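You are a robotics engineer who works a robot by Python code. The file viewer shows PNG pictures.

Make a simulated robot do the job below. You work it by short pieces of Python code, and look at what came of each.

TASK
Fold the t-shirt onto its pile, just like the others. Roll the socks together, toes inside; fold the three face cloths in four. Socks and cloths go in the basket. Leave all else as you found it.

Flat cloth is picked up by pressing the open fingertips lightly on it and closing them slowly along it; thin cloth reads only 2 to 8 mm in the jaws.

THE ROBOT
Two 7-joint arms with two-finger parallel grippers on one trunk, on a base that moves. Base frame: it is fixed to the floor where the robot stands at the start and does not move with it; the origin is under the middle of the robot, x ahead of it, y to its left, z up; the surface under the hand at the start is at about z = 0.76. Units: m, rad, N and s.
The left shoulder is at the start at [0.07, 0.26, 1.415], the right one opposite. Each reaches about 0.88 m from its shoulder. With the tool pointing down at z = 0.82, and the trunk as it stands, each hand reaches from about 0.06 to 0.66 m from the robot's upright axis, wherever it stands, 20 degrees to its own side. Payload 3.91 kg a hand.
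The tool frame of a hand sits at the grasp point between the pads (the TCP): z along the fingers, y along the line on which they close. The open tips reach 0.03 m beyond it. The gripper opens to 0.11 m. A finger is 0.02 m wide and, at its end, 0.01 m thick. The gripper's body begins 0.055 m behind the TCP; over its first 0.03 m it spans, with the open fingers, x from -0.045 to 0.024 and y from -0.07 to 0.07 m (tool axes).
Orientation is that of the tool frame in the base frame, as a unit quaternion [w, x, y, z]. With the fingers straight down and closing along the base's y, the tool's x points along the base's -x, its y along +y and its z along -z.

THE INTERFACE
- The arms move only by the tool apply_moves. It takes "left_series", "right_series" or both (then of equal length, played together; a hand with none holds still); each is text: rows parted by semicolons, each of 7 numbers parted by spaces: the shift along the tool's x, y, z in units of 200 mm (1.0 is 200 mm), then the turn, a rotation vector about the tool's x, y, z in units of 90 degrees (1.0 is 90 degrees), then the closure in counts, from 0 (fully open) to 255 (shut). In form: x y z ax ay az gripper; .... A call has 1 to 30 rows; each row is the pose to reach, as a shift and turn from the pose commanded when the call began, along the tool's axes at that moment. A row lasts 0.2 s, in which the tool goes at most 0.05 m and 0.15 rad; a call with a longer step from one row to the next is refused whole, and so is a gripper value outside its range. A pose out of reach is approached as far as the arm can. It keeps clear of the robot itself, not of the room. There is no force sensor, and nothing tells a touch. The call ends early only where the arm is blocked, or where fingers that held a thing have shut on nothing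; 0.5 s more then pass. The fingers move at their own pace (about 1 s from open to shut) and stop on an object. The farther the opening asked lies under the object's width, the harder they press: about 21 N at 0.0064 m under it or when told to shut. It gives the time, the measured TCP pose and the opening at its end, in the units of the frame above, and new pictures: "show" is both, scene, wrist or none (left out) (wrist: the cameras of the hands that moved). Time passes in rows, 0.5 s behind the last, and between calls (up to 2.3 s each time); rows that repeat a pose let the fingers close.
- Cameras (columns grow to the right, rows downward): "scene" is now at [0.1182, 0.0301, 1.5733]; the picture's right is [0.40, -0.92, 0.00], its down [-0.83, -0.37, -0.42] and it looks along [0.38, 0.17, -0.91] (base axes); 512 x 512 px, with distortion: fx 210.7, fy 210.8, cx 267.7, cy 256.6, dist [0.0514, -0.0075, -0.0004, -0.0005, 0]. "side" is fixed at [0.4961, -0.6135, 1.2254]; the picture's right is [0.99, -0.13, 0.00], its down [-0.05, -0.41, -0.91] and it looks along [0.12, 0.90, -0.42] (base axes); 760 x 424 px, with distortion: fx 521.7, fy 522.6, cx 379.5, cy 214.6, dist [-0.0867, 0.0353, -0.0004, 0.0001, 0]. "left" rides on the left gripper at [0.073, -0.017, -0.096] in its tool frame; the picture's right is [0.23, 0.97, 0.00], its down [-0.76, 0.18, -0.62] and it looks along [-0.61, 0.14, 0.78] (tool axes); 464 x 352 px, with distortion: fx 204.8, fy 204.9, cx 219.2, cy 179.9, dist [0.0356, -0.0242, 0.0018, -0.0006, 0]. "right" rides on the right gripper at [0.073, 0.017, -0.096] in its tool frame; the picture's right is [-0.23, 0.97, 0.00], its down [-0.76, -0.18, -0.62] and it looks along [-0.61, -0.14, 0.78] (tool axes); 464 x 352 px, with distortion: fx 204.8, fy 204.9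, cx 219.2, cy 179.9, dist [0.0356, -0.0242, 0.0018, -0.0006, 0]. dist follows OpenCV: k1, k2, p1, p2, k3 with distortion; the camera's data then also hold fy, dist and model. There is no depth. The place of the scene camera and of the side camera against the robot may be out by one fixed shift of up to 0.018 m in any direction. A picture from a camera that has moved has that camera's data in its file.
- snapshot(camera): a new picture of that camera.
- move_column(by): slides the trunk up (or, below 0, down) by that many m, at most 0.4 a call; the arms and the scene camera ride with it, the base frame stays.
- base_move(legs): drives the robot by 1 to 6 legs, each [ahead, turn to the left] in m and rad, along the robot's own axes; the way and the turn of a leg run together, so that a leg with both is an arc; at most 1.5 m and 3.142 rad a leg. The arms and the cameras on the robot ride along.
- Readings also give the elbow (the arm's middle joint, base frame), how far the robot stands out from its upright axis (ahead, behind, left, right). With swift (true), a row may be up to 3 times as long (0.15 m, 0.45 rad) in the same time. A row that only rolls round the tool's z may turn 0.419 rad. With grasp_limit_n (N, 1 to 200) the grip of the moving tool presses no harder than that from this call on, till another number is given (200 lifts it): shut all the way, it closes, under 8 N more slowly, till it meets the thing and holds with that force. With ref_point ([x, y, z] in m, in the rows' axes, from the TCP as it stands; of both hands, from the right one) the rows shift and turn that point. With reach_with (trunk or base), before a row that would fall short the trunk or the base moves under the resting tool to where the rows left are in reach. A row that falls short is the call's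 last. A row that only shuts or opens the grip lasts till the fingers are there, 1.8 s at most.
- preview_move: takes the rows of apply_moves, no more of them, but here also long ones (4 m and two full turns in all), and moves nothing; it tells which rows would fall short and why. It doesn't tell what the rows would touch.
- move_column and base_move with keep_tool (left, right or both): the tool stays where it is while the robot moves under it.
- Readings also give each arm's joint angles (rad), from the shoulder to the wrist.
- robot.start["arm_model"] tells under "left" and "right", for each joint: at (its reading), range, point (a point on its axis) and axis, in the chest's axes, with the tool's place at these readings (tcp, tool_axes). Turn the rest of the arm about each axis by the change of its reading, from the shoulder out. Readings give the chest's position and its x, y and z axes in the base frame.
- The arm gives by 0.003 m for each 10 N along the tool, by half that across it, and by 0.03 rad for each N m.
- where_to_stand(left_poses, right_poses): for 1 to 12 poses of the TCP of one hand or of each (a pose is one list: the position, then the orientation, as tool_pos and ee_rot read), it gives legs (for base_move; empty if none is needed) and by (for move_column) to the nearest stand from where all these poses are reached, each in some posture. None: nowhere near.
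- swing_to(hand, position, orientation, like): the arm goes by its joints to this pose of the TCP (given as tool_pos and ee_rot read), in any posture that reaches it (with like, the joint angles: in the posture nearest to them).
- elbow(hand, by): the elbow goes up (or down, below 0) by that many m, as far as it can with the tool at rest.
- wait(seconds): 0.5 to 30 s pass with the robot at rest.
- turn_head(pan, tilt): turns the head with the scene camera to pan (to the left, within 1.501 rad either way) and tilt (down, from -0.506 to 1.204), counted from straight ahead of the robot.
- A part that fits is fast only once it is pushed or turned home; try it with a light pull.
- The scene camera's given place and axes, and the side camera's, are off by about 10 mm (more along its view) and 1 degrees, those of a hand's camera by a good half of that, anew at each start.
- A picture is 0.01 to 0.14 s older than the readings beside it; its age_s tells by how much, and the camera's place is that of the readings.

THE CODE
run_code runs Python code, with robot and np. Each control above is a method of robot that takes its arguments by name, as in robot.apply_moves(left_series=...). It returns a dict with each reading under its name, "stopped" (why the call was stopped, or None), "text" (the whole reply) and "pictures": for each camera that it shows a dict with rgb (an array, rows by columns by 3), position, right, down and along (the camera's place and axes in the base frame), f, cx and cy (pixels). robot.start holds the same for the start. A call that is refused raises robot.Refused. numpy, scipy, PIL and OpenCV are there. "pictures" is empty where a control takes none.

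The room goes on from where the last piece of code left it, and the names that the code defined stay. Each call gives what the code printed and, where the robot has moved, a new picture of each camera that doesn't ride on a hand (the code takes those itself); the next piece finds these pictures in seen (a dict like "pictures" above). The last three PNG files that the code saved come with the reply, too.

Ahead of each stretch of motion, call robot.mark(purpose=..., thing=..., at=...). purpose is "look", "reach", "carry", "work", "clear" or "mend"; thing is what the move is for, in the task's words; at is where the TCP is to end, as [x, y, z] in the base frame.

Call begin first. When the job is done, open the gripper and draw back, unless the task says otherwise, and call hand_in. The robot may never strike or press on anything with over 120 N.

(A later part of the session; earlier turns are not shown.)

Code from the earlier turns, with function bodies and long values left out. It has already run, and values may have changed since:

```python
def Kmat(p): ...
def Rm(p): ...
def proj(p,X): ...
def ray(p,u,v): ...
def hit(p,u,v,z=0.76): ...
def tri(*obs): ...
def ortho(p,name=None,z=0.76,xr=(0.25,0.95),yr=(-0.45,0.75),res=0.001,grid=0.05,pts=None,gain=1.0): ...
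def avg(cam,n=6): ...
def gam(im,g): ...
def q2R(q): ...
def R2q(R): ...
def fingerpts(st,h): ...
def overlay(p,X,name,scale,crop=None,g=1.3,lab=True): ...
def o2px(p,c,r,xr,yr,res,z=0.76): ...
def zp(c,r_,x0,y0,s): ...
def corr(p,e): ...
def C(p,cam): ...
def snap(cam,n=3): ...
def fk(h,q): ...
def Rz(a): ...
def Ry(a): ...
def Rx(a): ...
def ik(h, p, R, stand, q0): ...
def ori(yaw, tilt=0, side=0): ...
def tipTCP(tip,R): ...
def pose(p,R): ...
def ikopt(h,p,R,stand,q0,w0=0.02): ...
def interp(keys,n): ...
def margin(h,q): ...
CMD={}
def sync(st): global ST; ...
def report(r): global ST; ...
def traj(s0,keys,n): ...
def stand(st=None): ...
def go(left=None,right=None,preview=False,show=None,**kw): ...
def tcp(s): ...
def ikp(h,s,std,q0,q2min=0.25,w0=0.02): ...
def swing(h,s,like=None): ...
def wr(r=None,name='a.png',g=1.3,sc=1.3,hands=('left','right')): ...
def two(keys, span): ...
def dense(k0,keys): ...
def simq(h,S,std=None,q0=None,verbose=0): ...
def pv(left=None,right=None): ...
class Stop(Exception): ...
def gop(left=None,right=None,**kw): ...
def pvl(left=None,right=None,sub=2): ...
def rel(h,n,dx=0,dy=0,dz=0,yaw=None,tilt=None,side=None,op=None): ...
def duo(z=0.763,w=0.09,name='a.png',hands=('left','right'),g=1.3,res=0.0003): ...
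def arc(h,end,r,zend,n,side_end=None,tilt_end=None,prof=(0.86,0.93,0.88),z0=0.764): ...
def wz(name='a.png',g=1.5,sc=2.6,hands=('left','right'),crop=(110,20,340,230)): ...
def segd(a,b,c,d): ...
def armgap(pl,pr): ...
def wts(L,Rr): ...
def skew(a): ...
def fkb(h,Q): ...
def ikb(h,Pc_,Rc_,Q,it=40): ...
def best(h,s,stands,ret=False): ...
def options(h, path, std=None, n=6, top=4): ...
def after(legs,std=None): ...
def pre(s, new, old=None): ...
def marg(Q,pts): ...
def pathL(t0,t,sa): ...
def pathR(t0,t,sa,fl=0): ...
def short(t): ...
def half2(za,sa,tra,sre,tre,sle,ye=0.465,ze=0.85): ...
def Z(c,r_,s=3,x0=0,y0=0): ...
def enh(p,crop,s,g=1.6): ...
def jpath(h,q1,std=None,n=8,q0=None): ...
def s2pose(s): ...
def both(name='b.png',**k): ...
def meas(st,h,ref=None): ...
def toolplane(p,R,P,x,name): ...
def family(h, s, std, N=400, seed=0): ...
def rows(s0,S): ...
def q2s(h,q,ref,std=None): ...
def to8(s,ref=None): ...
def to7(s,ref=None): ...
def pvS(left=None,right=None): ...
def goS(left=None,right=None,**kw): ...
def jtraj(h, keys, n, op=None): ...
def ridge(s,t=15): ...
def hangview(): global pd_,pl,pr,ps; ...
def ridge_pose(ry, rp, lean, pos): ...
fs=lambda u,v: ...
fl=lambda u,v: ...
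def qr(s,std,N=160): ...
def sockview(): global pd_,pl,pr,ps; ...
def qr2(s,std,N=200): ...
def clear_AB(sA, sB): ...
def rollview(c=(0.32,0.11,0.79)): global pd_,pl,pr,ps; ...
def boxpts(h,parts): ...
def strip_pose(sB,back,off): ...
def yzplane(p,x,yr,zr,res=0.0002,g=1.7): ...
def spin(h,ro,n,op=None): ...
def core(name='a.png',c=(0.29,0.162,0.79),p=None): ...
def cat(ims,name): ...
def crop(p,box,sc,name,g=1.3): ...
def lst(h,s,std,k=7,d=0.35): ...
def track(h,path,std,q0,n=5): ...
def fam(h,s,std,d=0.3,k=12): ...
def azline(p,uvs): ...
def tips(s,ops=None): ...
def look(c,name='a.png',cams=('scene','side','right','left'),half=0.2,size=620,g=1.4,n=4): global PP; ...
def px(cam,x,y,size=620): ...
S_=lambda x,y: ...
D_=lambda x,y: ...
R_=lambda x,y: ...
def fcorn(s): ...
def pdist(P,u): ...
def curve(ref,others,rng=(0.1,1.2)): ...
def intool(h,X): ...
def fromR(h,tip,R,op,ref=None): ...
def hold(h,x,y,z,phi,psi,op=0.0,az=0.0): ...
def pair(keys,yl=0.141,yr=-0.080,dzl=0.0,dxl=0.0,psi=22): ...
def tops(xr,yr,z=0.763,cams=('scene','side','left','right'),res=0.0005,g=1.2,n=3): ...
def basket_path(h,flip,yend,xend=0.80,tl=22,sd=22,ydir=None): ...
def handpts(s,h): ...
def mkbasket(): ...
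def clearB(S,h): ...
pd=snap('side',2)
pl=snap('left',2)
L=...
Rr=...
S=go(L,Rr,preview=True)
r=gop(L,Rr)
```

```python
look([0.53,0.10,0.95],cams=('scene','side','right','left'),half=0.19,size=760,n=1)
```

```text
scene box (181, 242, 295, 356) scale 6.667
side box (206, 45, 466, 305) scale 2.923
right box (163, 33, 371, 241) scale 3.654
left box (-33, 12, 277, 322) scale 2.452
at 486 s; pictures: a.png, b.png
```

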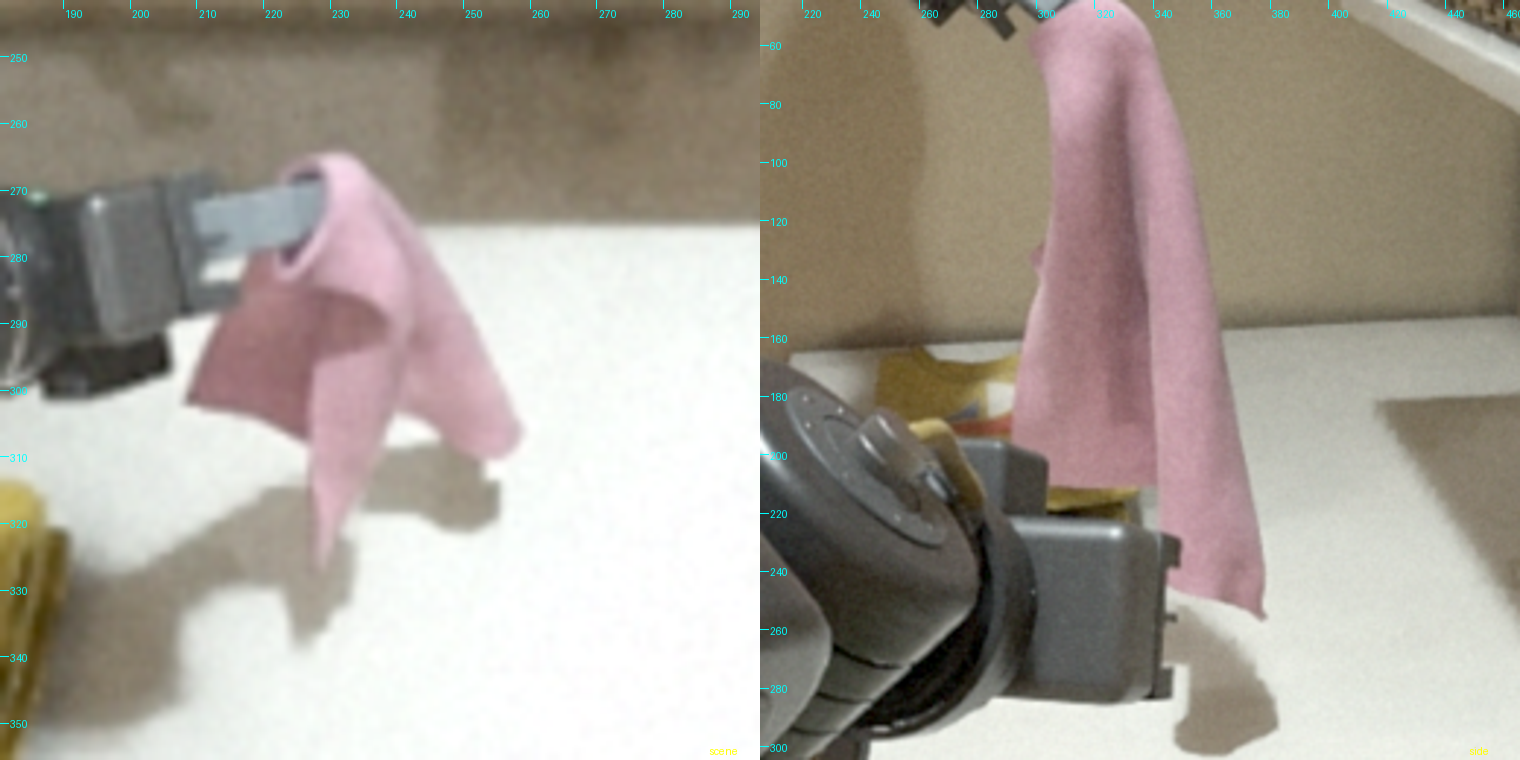

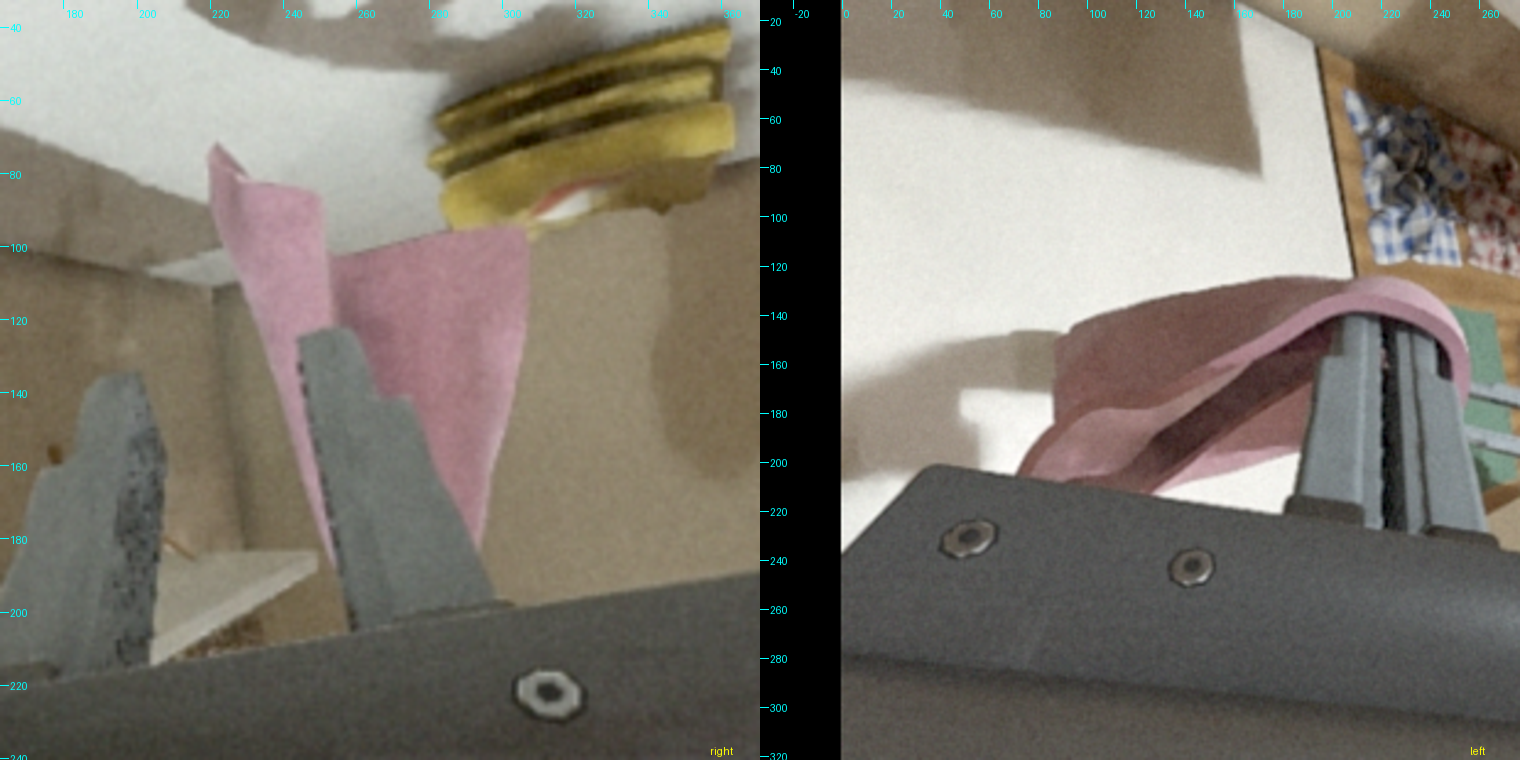

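```python
import inspect
look([0.53,0.11,0.96],half=0.2,size=760)
```

```text
scene box (174, 236, 296, 358) scale 6.23
side box (200, 30, 472, 302) scale 2.794
right box (163, 36, 375, 248) scale 3.585
left box (-56, -7, 290, 339) scale 2.197
at 487 s; pictures: a.png, b.png
```

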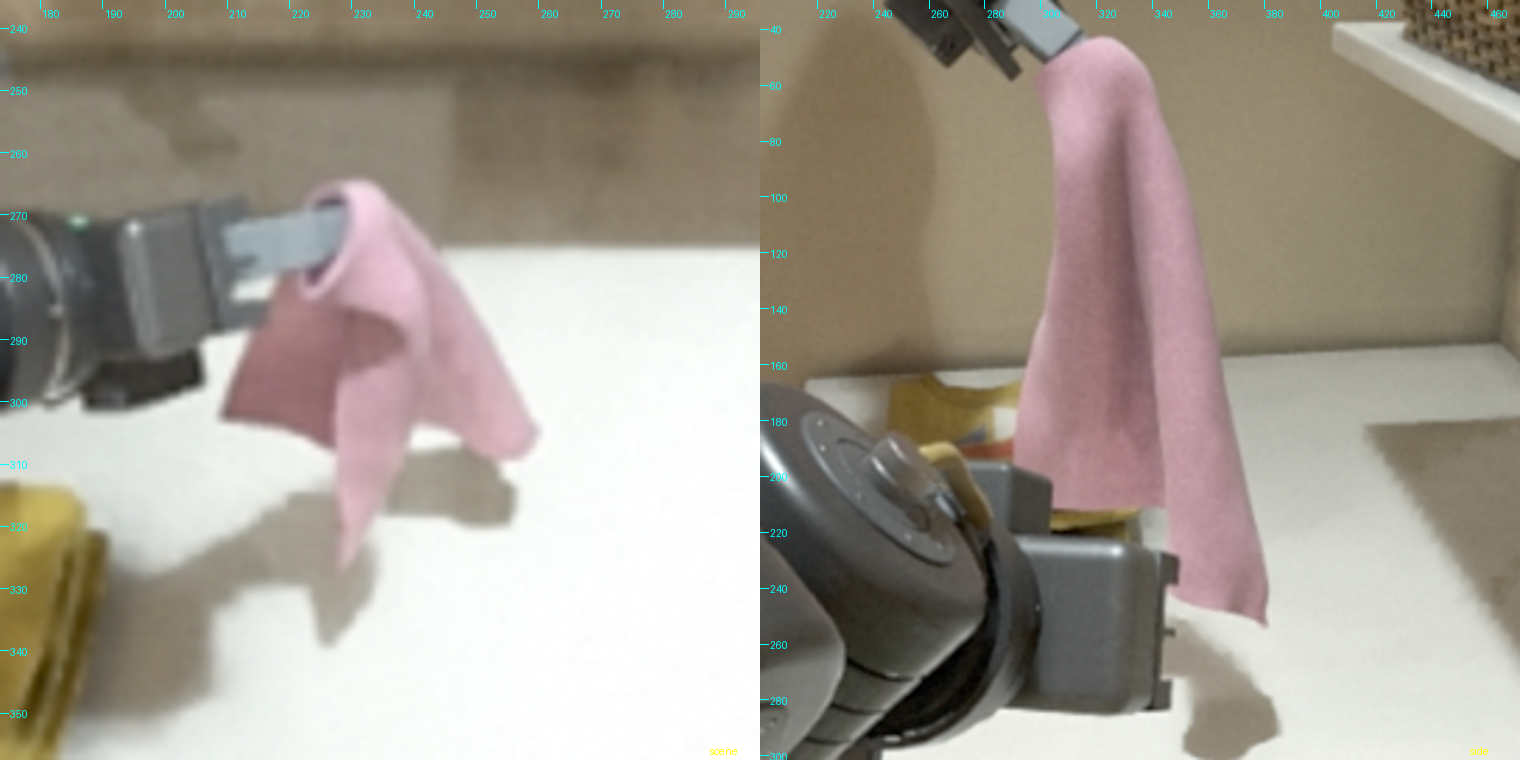

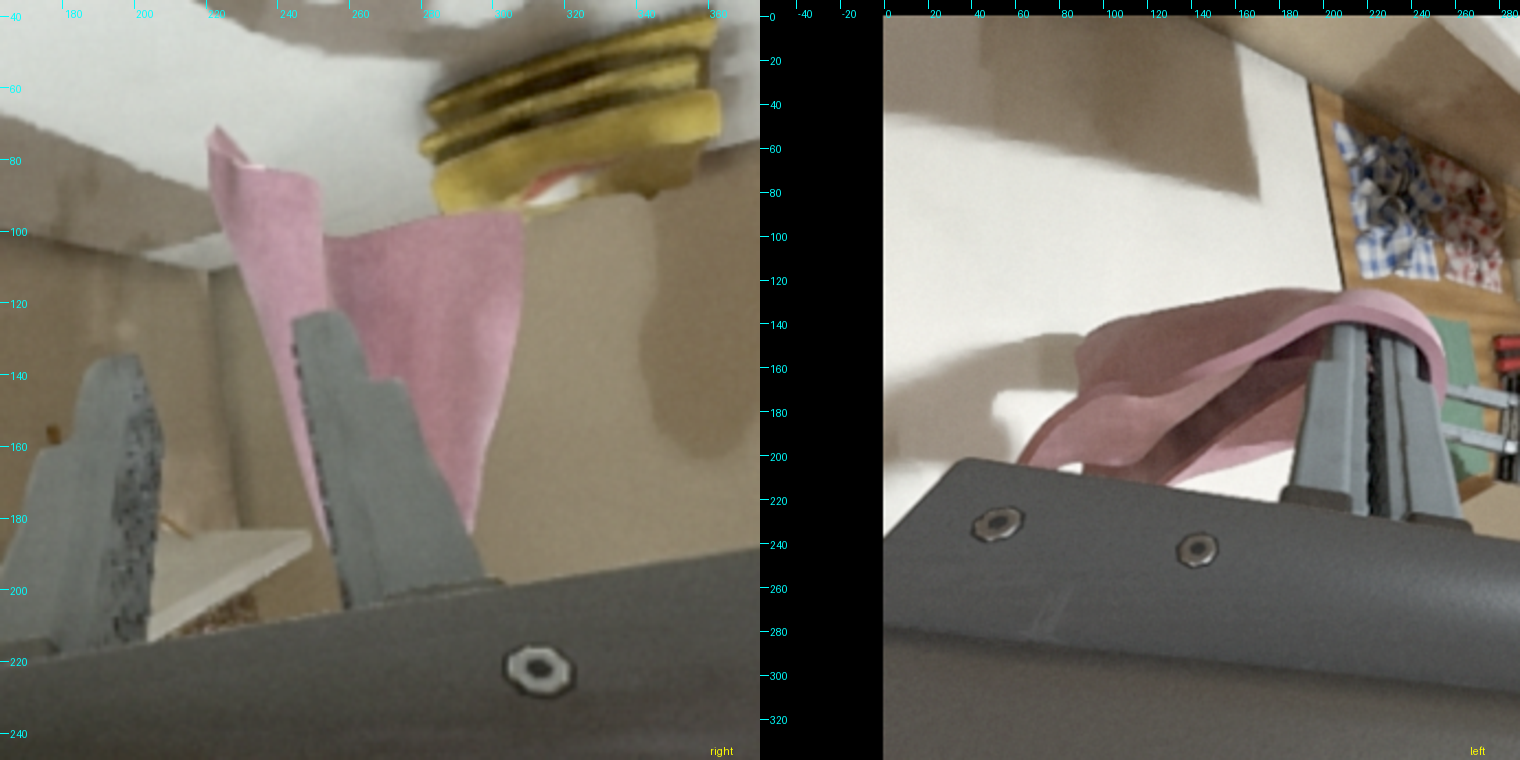

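```python
p,R=s2pose(CMD['left']);print('left axes x,y,z\n',np.round(R.T,2))
sh=hold('left',0.52,0.141,1.04,52,22);print(np.round(sh,2));print(np.round(s2pose(sh)[1].T,2))
print('near corner',tri(S_(344,570),R_(522,214)))
print('left corner?',tri(S_(221,416),R_(522,214)))
print('bottom',tri(S_(538,432),D_(1266,626),R_(217,126)))
X=tri(S_(344,570),R_(522,214))[0];print(proj(PP['side'],X),proj(PP['left'],X))
for z in (0.88,0.9,0.92,0.94):
    X=hit(*S_(221,416),z);print(z,np.round(X,3),proj(PP['side'],X),proj(PP['right'],X),proj(PP['left'],X))
```

```text
left axes x,y,z
 [[ 0.72  0.23  0.66]
 [-0.3  -0.75  0.59]
 [ 0.62 -0.62 -0.47]]
[  0.52   0.14   1.04 -27.14  55.19   0.     0.    73.69]
[[ 0.3   0.93 -0.23]
 [ 0.62  0.    0.79]
 [ 0.73 -0.37 -0.57]]
near corner (array([0.4613, 0.1304, 0.8868]), [array([0., 0.]), array([-0.1,  0. ])])
left corner? (array([0.4997, 0.2064, 0.8917]), [array([-0.7, 12.1]), array([-17. ,  13.3])])
bottom (array([0.5793, 0.0408, 0.8412]), [array([-0.5, -2.2]), array([-5.6,  4.8]), array([-0.7,  1.8])])
[[292.5494 208.3235]] [[ 85.4272 227.634 ]]
0.88 [0.551 0.219 0.88 ] [[346.4112 187.984 ]] [[268.3084 108.5869]] [[-25.3725 162.1693]]
0.9 [0.54  0.212 0.9  ] [[340.1354 178.875 ]] [[273.0077 116.2692]] [[-15.9438 169.4091]]
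0.92 [0.53  0.205 0.92 ] [[333.6364 169.4398]] [[277.8783 124.2182]] [[ -5.3539 177.3715]]
0.94 [0.519 0.198 0.94 ] [[326.9036 159.6633]] [[282.9319 132.4503]] [[  6.5286 186.1416]]
at 487 s; pictures: none, as the robot has not moved
```

```python
L=[(10,0.52,0.10,1.13,-25,8,0,0,158)]
S=go(L,None,preview=True);simq('left',S['left'],verbose=2)
print(robot.start['arm_model']['left'].keys() if isinstance(robot.start['arm_model']['left'],dict) else '')
print([j['range'] for j in robot.start['arm_model']['left']['joints']] if 'joints' in robot.start['arm_model']['left'] else robot.start['arm_model']['left'])
print(clearB(S['left'],'left').min())
```

```text
left max step [0.006 0.13 ]
every row is in reach
l 2 [ 1.43  0.8  -1.81  2.35 -0.4  -0.77 -0.71] 0.0 elb [0.35 0.51 1.33] wr [0.39 0.22 1.24]
l 4 [ 1.73  0.58 -1.93  2.33 -0.82 -0.66 -0.15] 0.0 elb [0.41 0.44 1.42] wr [0.41 0.19 1.28]
l 6 [ 1.88  0.4  -1.96  2.22 -1.   -0.35  0.06] 0.0 elb [0.43 0.39 1.48] wr [0.44 0.15 1.32]
l 8 [ 1.93  0.31 -1.96  2.06 -1.08 -0.05  0.05] 0.0 elb [0.43 0.35 1.5 ] wr [0.47 0.12 1.34]
l 10 [ 1.95  0.26 -1.96  1.97 -1.11  0.1   0.01] 0.0 elb [0.44 0.33 1.51] wr [0.49 0.11 1.35]
dict_keys(['at', 'range', 'point', 'axis', 'slides', 'tcp', 'tool_axes'])
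{'at': [0.16249, 0.03421, 0.29601, 1.60692, -0.07505, -1.77308, -0.22305], 'range': [[-1.15192, 2.96706], [-0.40143, 2.56563], [-2.56563, 2.56563], [0.03491, 2.51327], [-1.46608, 1.46608], [-2.00713, 2.00713], [-3.00197, 3.00197]], 'point': [[0.0698, 0.1877, 0.0001], [0.0698, 0.26, 0.0001], [0.0882, 0.2639, -0.1118], [0.1603, 0.282, -0.368], [0.3835, 0.3507, -0.3519], [0.4576, 0.3676, -0.3363], [0.4576, 0.3676, -0.3913]], 'axis': [[0.0, -1.0, -0.0001], [0.9868, 0.0, 0.1619], [-0.1619, -0.0343, 0.9862], [0.2932, -0.956, 0.0149], [-0.1958, -0.0448, 0.9796], [0.2222, -0.975, -0.0002], [0.0001, -0.0002, 1.0]], 'slides': [False, False, False, False, False, False, False], 'tcp': [0.4575, 0.3676, -0.5263], 'tool_axes': [[-1.0, -0.0009, 0.0001], [-0.0009, 1.0, 0.0002], [-0.0001, 0.0002, -1.0]]}
0.10728533869354545
at 487 s; pictures: scene, side
```

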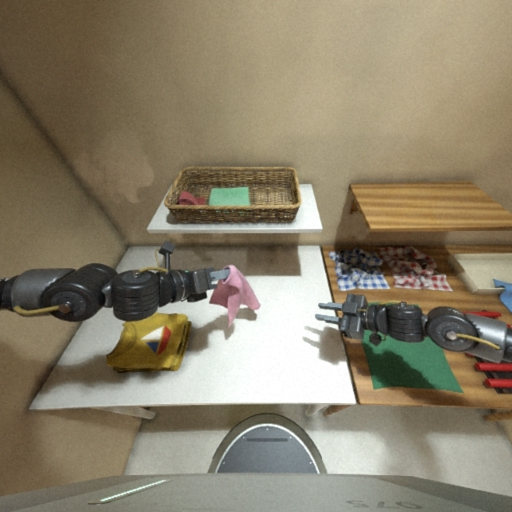

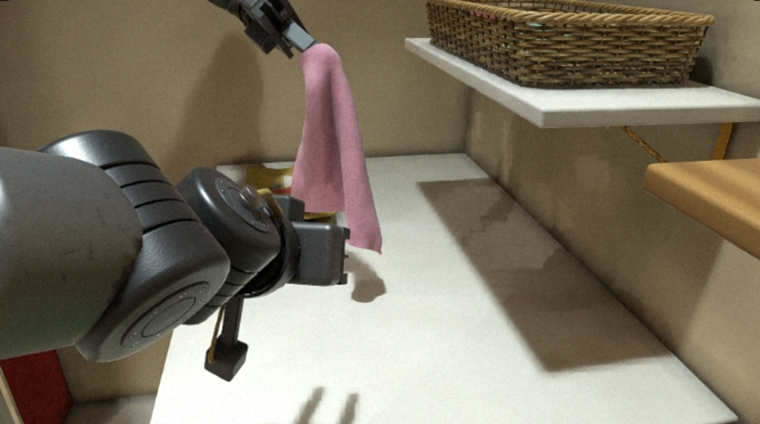

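```python
robot.mark(purpose='work',thing='pink face cloth',at=tcp([0.52,0.10,1.13,-25,8,0,0,158]))
r=gop(L,None)
```

```text
t 489.6 stopped: None base [0.0355, -0.0188, 0.061] chest z 1.3794
  left tip [  0.5198   0.0992   1.1304 -25.8129   8.06     0.       0.0029 157.0599] err mm [-0.2 -0.8  0.4] q [ 1.96  0.26 -1.98  1.97 -1.1   0.1   0.01] elb [0.434, 0.333, 1.509]
  right tip [ 0.4998 -0.1503  0.9604 67.8119 59.7884  0.      0.0275 -5.2143] err mm [-0.2 -0.3  0.4] q [ 0.67  1.   -1.38  1.96 -0.2  -0.06  0.77] elb [0.287, -0.569, 1.203]
at 490 s; pictures: scene, side
```

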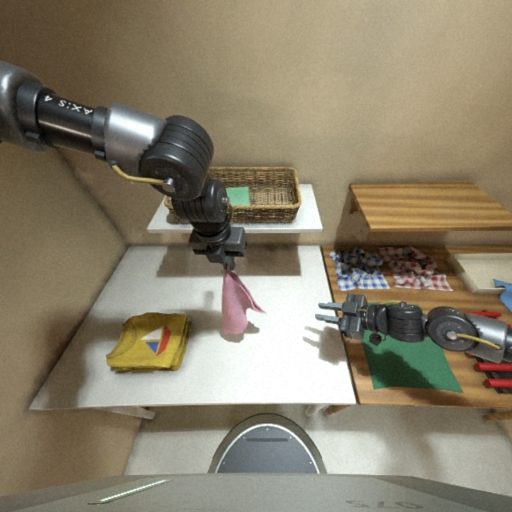

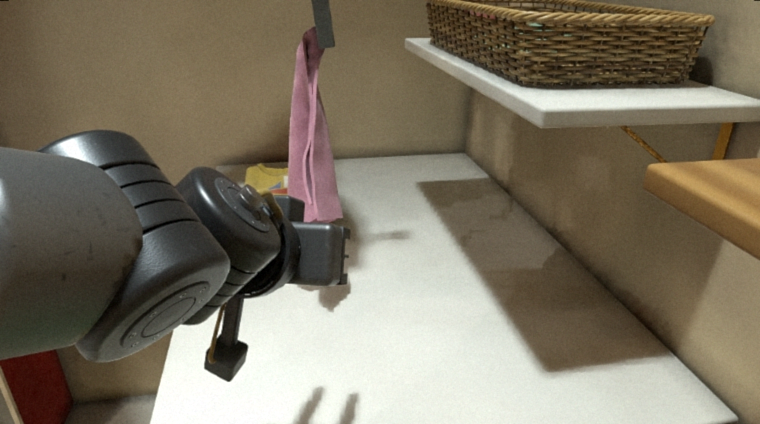

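```python
look([0.53,0.10,0.96],half=0.2,size=760)
```

```text
scene box (177, 236, 299, 358) scale 6.23
side box (198, 30, 474, 306) scale 2.754
right box (159, 33, 377, 251) scale 3.486
left box (63, -54, 355, 238) scale 2.603
at 498 s; pictures: a.png, b.png
```

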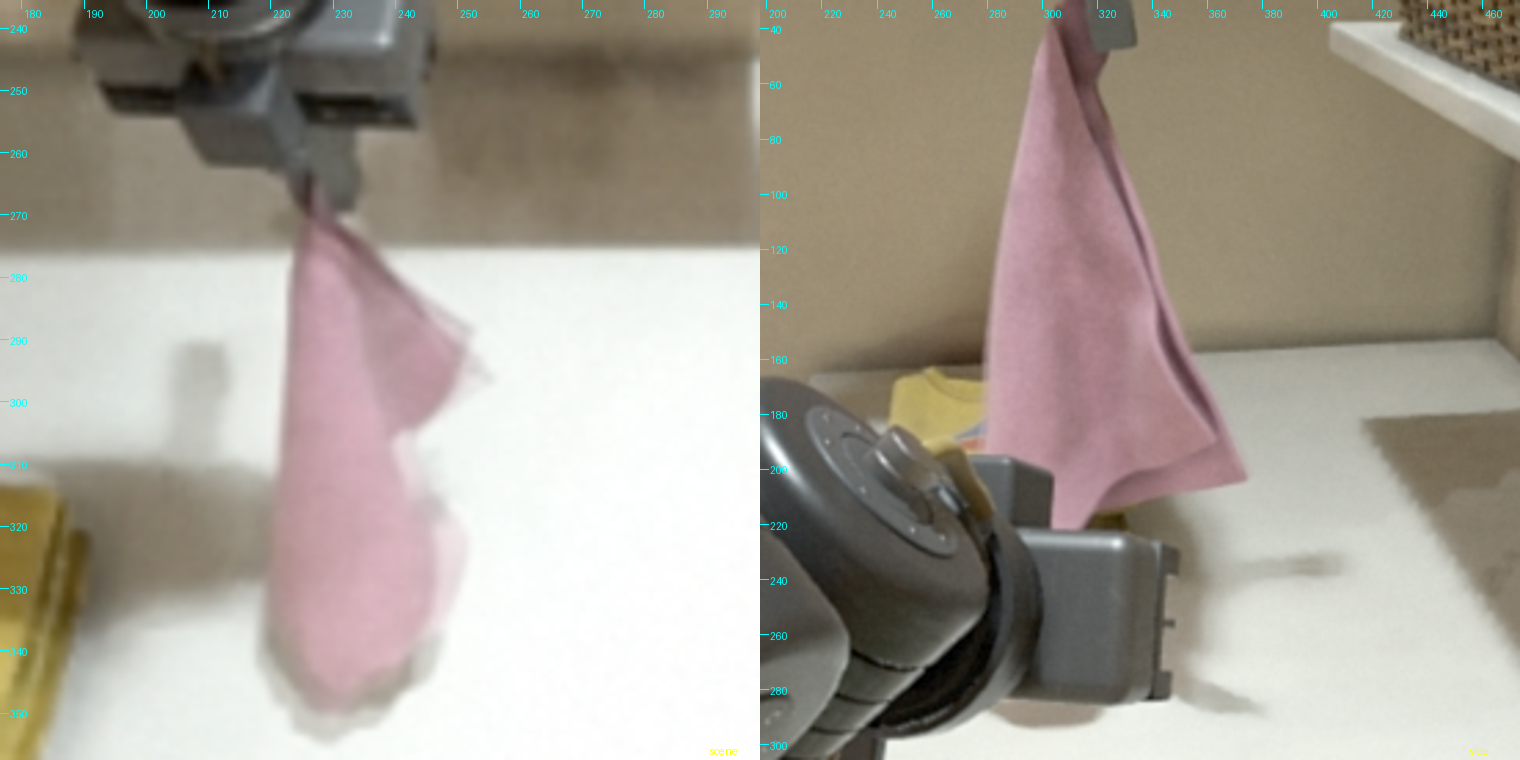

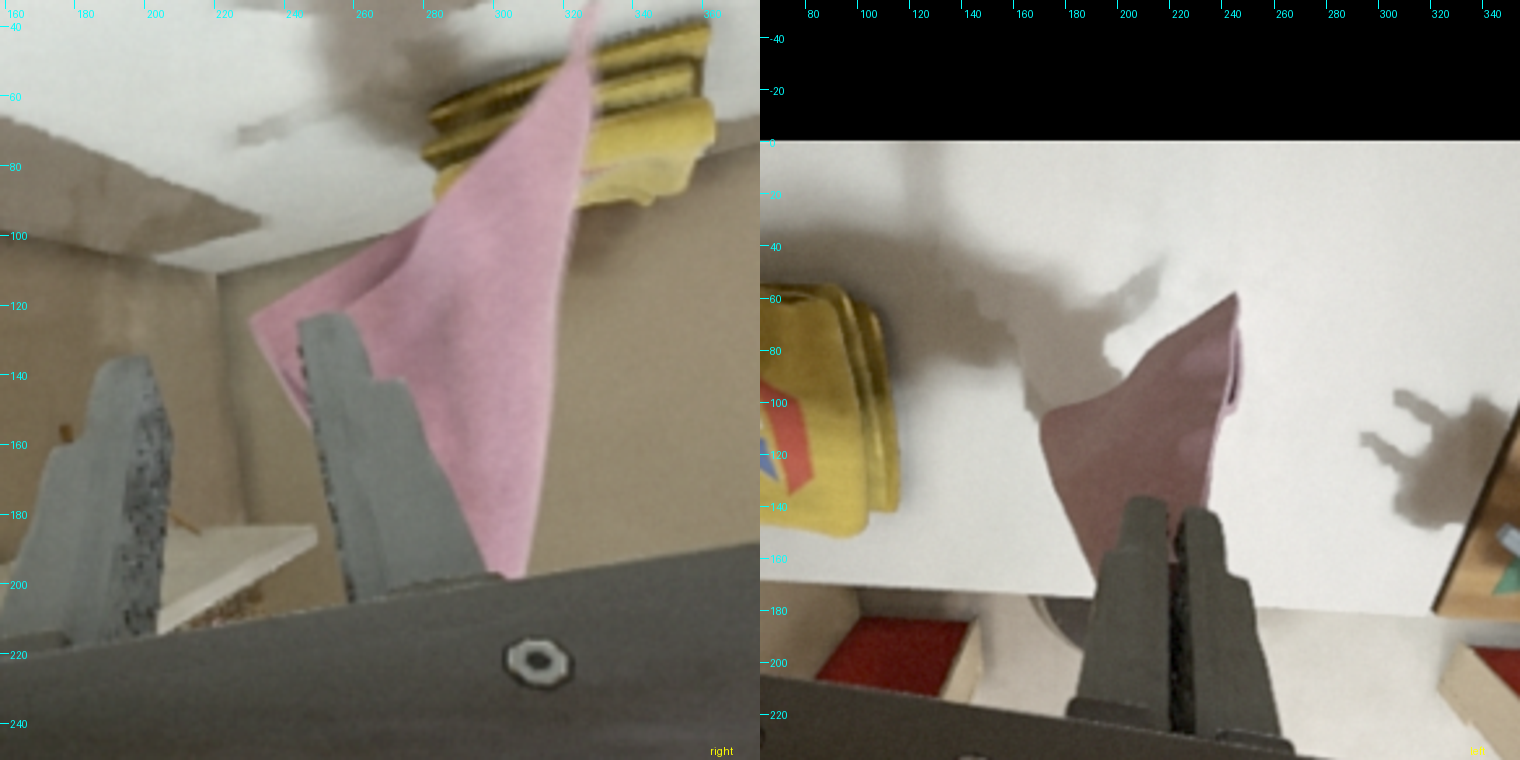

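```python
L=[(9,0.56,0.10,1.13,-8,42,0,0,168)]
print(pv(L,None));S=traj(CMD['left'],L,9);simq('left',S,verbose=3);print(clearB(S,'left').min());print(np.round(s2pose(S[-1])[1].T,2))
```

```text
every row is in reach
l 3 [ 1.95  0.29 -1.98  2.08 -1.07 -0.14  0.1 ] 0.0 elb [0.43 0.35 1.51] wr [0.47 0.12 1.34]
l 6 [ 1.93  0.26 -2.03  2.2  -1.1  -0.5   0.29] 0.0 elb [0.44 0.33 1.5 ] wr [0.43 0.13 1.31]
l 9 [ 1.92  0.17 -2.1   2.24 -1.18 -0.71  0.48] 0.0 elb [0.45 0.3  1.5 ] wr [0.41 0.12 1.29]
0.11002165672835623
[[ 0.75  0.1   0.65]
 [ 0.02 -0.99  0.14]
 [ 0.66 -0.09 -0.74]]
at 498 s; pictures: scene, side
```

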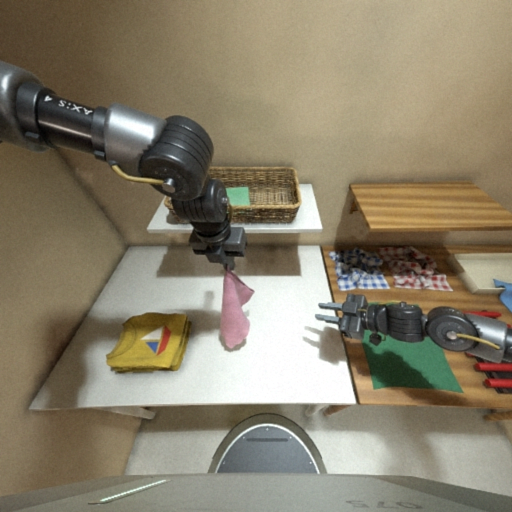

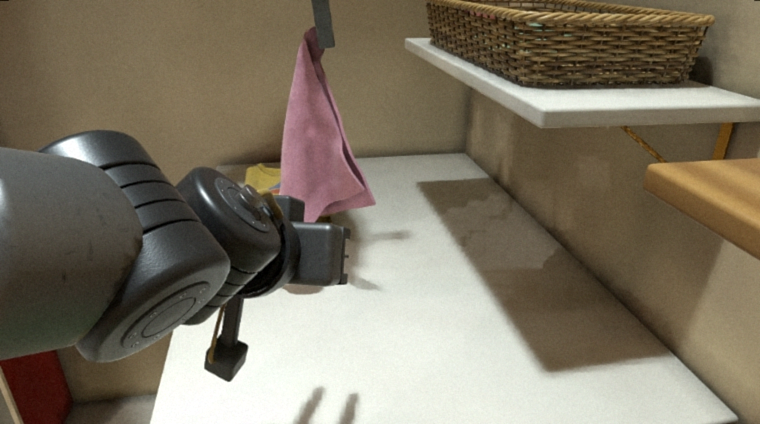

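```python
L=[(12,0.55,0.09,1.13,-25,42,0,0,172)]
print(pv(L,None));S=traj(CMD['left'],L,12);simq('left',S,verbose=4)
robot.mark(purpose='work',thing='pink face cloth',at=tcp(S[-1]))
r=gop(L,None)
```

```text
every row is in reach
l 4 [ 1.95  0.31 -1.98  2.09 -1.04 -0.13 -0.01] 0.0 elb [0.43 0.35 1.5 ] wr [0.47 0.13 1.34]
l 8 [ 1.9   0.36 -2.01  2.22 -0.98 -0.49 -0.1 ] 0.0 elb [0.43 0.37 1.49] wr [0.43 0.14 1.31]
l 12 [ 1.85  0.39 -2.02  2.27 -0.93 -0.72 -0.2 ] 0.0 elb [0.43 0.38 1.46] wr [0.42 0.15 1.29]
t 500.8 stopped: None base [0.0355, -0.0188, 0.061] chest z 1.3801
  left tip [  0.5499   0.09     1.1297 -24.7125  41.9995   0.       0.0029 172.2944] err mm [-0.1  0.  -0.3] q [ 1.84  0.39 -2.02  2.27 -0.94 -0.72 -0.19] elb [0.432, 0.381, 1.465]
  right tip [ 0.4998 -0.1499  0.9605 67.9248 59.6696  0.      0.0275 -5.2076] err mm [-0.2  0.1  0.5] q [ 0.67  1.   -1.38  1.96 -0.2  -0.06  0.77] elb [0.287, -0.568, 1.203]
at 501 s; pictures: scene, side
```

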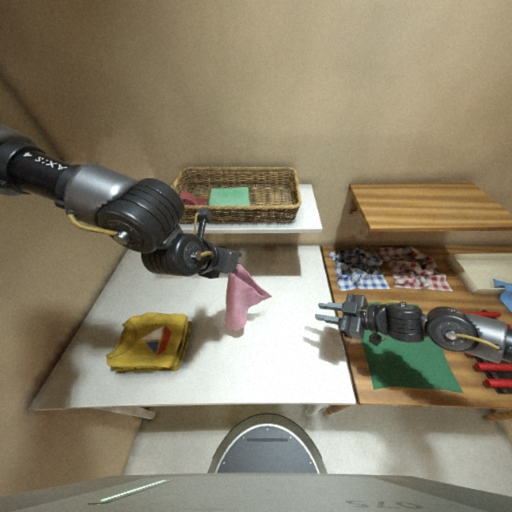

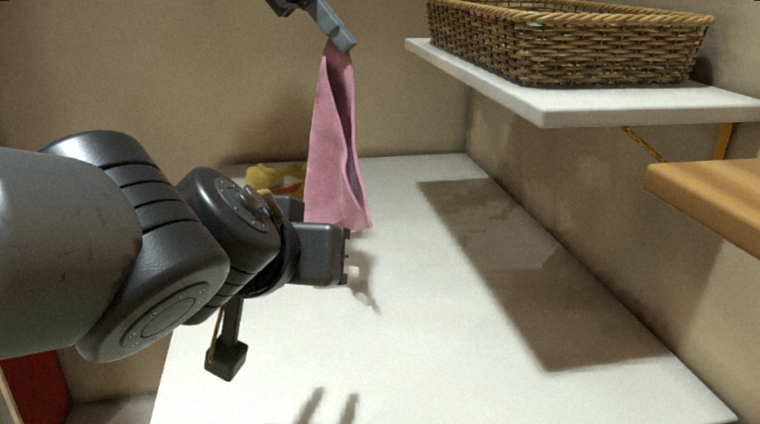

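```python
look([0.55,0.08,0.96],half=0.2,size=760,n=2)
```

```text
scene box (185, 232, 305, 352) scale 6.333
side box (211, 32, 491, 312) scale 2.714
right box (143, 33, 365, 255) scale 3.423
left box (65, 34, 331, 300) scale 2.857
at 503 s; pictures: a.png, b.png
```

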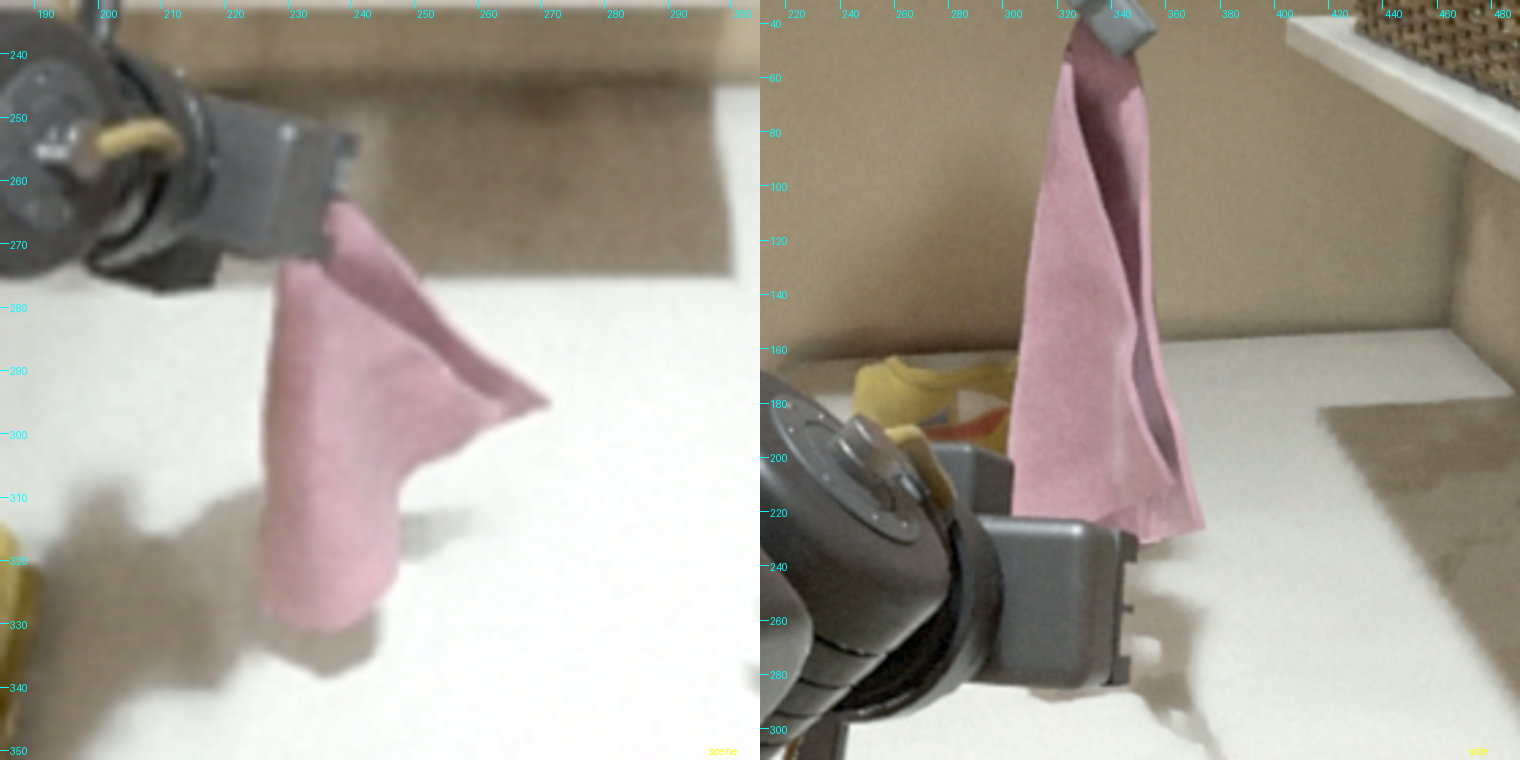

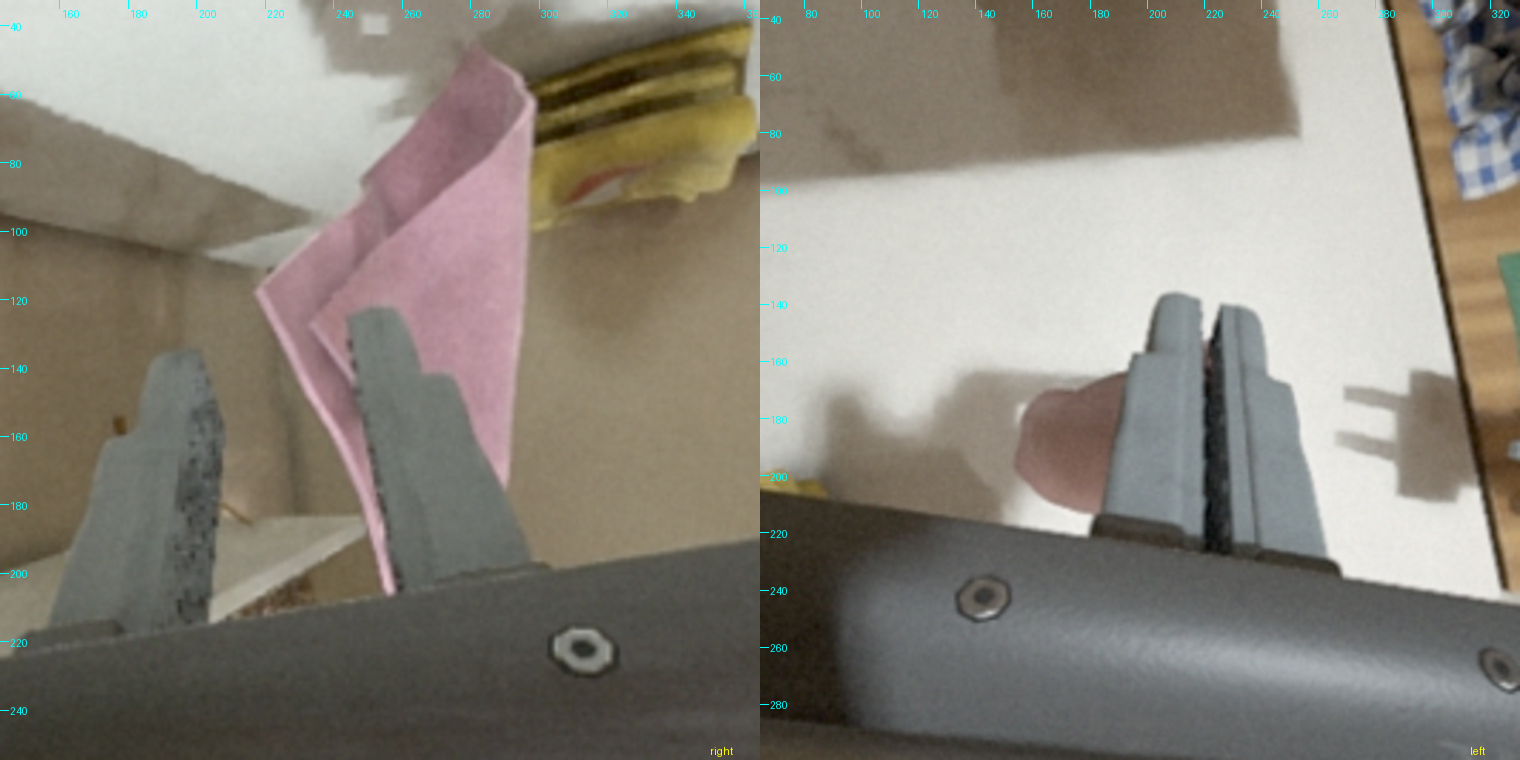

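```python
look([0.56,0.02,0.96],half=0.11,size=760,n=3)
```

```text
scene box (230, 257, 296, 323) scale 11.515
side box (279, 105, 445, 271) scale 4.578
right box (166, 76, 306, 216) scale 5.429
left box (166, 87, 304, 225) scale 5.507
at 503 s; pictures: a.png, b.png
```

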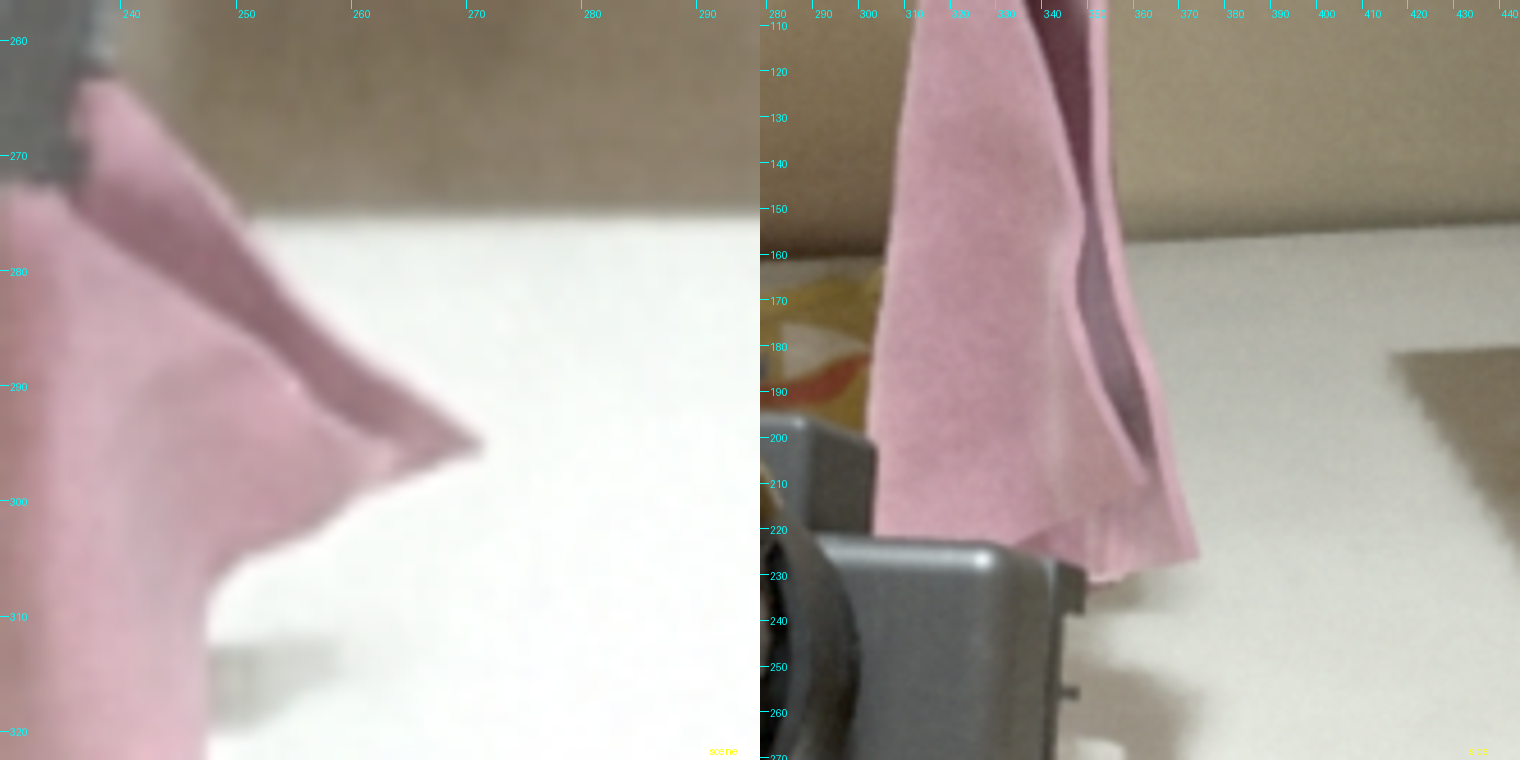

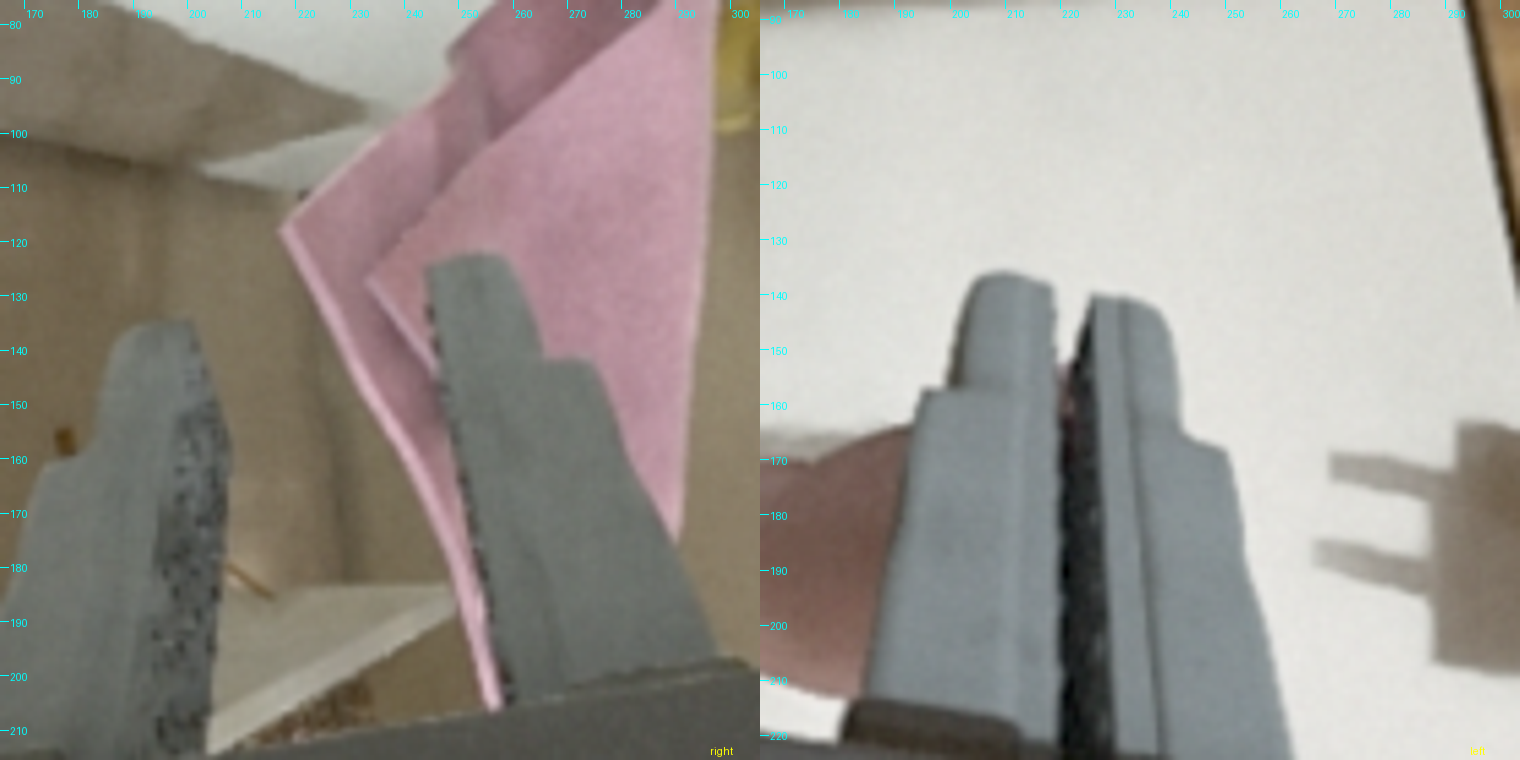

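```python
A,res=tri(S_(404,450),D_(1145,484),R_(365,284));print('A',np.round(A,4),res)
B,res=tri(S_(484,446),D_(1198,556),R_(280,229));print('B',np.round(B,4),res)
print('A sr',tri(S_(404,450),R_(365,284))[0],'A dr',tri(D_(1145,484),R_(365,284))[0],'A sd',tri(S_(404,450),D_(1145,484))[0])
print('B sr',tri(S_(484,446),R_(280,229))[0],'B dr',tri(D_(1198,556),R_(280,229))[0],'B sd',tri(S_(484,446),D_(1198,556))[0])
print('A upper edge')
EA=curve([D_(1120,445),D_(1095,390),D_(1078,330),D_(1073,280),D_(1081,210),D_(1062,120),D_(1030,20)],[[S_(404,450),S_(350,432),S_(300,388),S_(250,338),S_(180,295),S_(110,255),S_(70,215)]])
print('B upper edge')
EB=curve([D_(1178,490),D_(1160,420),D_(1140,350),D_(1115,270),D_(1104,200),D_(1100,100),D_(1100,20)],[[S_(484,446),S_(420,405),S_(350,360),S_(290,295),S_(230,215),S_(170,140),S_(118,85)]])
print('A lower edge')
EA2=curve([S_(365,492),S_(320,527),S_(240,558)],[[R_(365,284),R_(410,230),R_(470,165),R_(560,95),R_(680,0)]])
```

```text
A [0.5604 0.0176 0.9305] [array([ 0.2, -0.4]), array([ 0.4, -0.4]), array([ 1.1, -0.9])]
B [ 0.5728 -0.0057  0.9161] [array([ 0.2, -0.7]), array([0. , 0.8]), array([ 1.6, -0.5])]
A sr [0.5606 0.0178 0.9307] A dr [0.5596 0.0117 0.9325] A sd [0.5597 0.0184 0.9295]
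B sr [ 0.5729 -0.0059  0.9153] B dr [ 0.5732 -0.0083  0.9176] B sd [ 0.5716 -0.0049  0.9161]
A upper edge
   [0.553  0.0202 0.9417] res mm 0.1
   [0.5465 0.0266 0.9567] res mm 0.0
   [0.5425 0.0352 0.9722] res mm 0.0
   [0.5418 0.0423 0.985 ] res mm 0.1
   [0.5454 0.0549 1.0021] res mm 0.0
   [0.5412 0.0672 1.0258] res mm 0.0
   [0.5332 0.0795 1.0528] res mm 0.1
B upper edge
   [0.5685 0.0073 0.9324] res mm 0.0
   [0.5644 0.017  0.9504] res mm 0.0
   [0.5597 0.0261 0.9687] res mm 0.1
   [0.5534 0.0339 0.9906] res mm 0.1
   [0.5512 0.041  1.0094] res mm 0.2
   [0.5514 0.0527 1.0356] res mm 0.1
   [0.5525 0.0618 1.0566] res mm 0.0
A lower edge
   [0.5514 0.0297 0.9176] res mm 0.2
   [0.5449 0.0431 0.907 ] res mm 0.1
   [0.5401 0.0675 0.8945] res mm 0.1
at 503 s; pictures: none, as the robot has not moved
```

```python
def loc(A,yaw):
    a=np.array([np.cos(np.radians(yaw)),np.sin(np.radians(yaw)),0]);n=np.array([a[1],-a[0],0])
    return (lambda da,dn,z:(np.r_[A[:2],0]+a*da+n*dn+[0,0,z])),(lambda X:np.round([(np.array(X)-A)@a,(np.array(X)-A)@n,X[2]],4))
W,Wi=loc(A,106)
R1=[(7,*W(-0.025,-0.024,0.970),106,70,0,0.022,0)]
print(pv(None,R1));S=traj(CMD['right'],R1,7);simq('right',S,verbose=2);print(clearB(S,'right').min())
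path=[[*W(-0.025,-0.024,0.970),106,70,0,0.022,0],[*W(0.02,-0.01,0.927),106,70,0,0.022,0]]
simq('right',np.array(path),verbose=1,q0=simq('right',S)[-1])
print([Wi(x) for x in EA]);print([Wi(x) for x in EB])
```

```text
every row is in reach
r 2 [ 0.75  0.9  -1.4   1.83 -0.3   0.11  0.75] 0.0 elb [ 0.32 -0.54  1.19] wr [ 0.47 -0.31  1.06]
r 4 [ 0.88  0.72 -1.44  1.59 -0.45  0.39  0.69] 0.0 elb [ 0.37 -0.49  1.19] wr [ 0.53 -0.27  1.05]
r 6 [ 1.    0.53 -1.52  1.31 -0.57  0.65  0.6 ] 0.0 elb [ 0.42 -0.42  1.2 ] wr [ 0.59 -0.22  1.05]
r 7 [ 1.03  0.48 -1.55  1.24 -0.59  0.72  0.58] 0.0 elb [ 0.43 -0.4   1.2 ] wr [ 0.6  -0.21  1.05]
0.0573644541101043
r 1 [ 1.03  0.48 -1.55  1.24 -0.59  0.72  0.58] 0.0 elb [ 0.43 -0.4   1.2 ] wr [ 0.6  -0.21  1.05]
r 2 [ 0.99  0.32 -1.59  1.03 -0.55  0.76  0.54] 0.0 elb [ 0.43 -0.35  1.18] wr [ 0.6  -0.16  1.  ]
[array([ 0.0046, -0.0064,  0.9417]), array([ 0.0125, -0.0109,  0.9567]), array([ 0.0219, -0.0123,  0.9722]), array([ 0.0289, -0.011 ,  0.985 ]), array([ 0.04  , -0.0041,  1.0021]), array([ 0.053 , -0.0047,  1.0258]), array([ 0.0671, -0.009 ,  1.0528])]
[array([-0.0121,  0.005 ,  0.9324]), array([-0.0017,  0.0037,  0.9504]), array([0.0084, 0.0017, 0.9687]), array([ 0.0176, -0.0022,  0.9906]), array([ 0.0251, -0.0024,  1.0094]), array([0.0362, 0.001 , 1.0356]), array([0.0447, 0.0046, 1.0566])]
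at 503 s; pictures: scene, side
```

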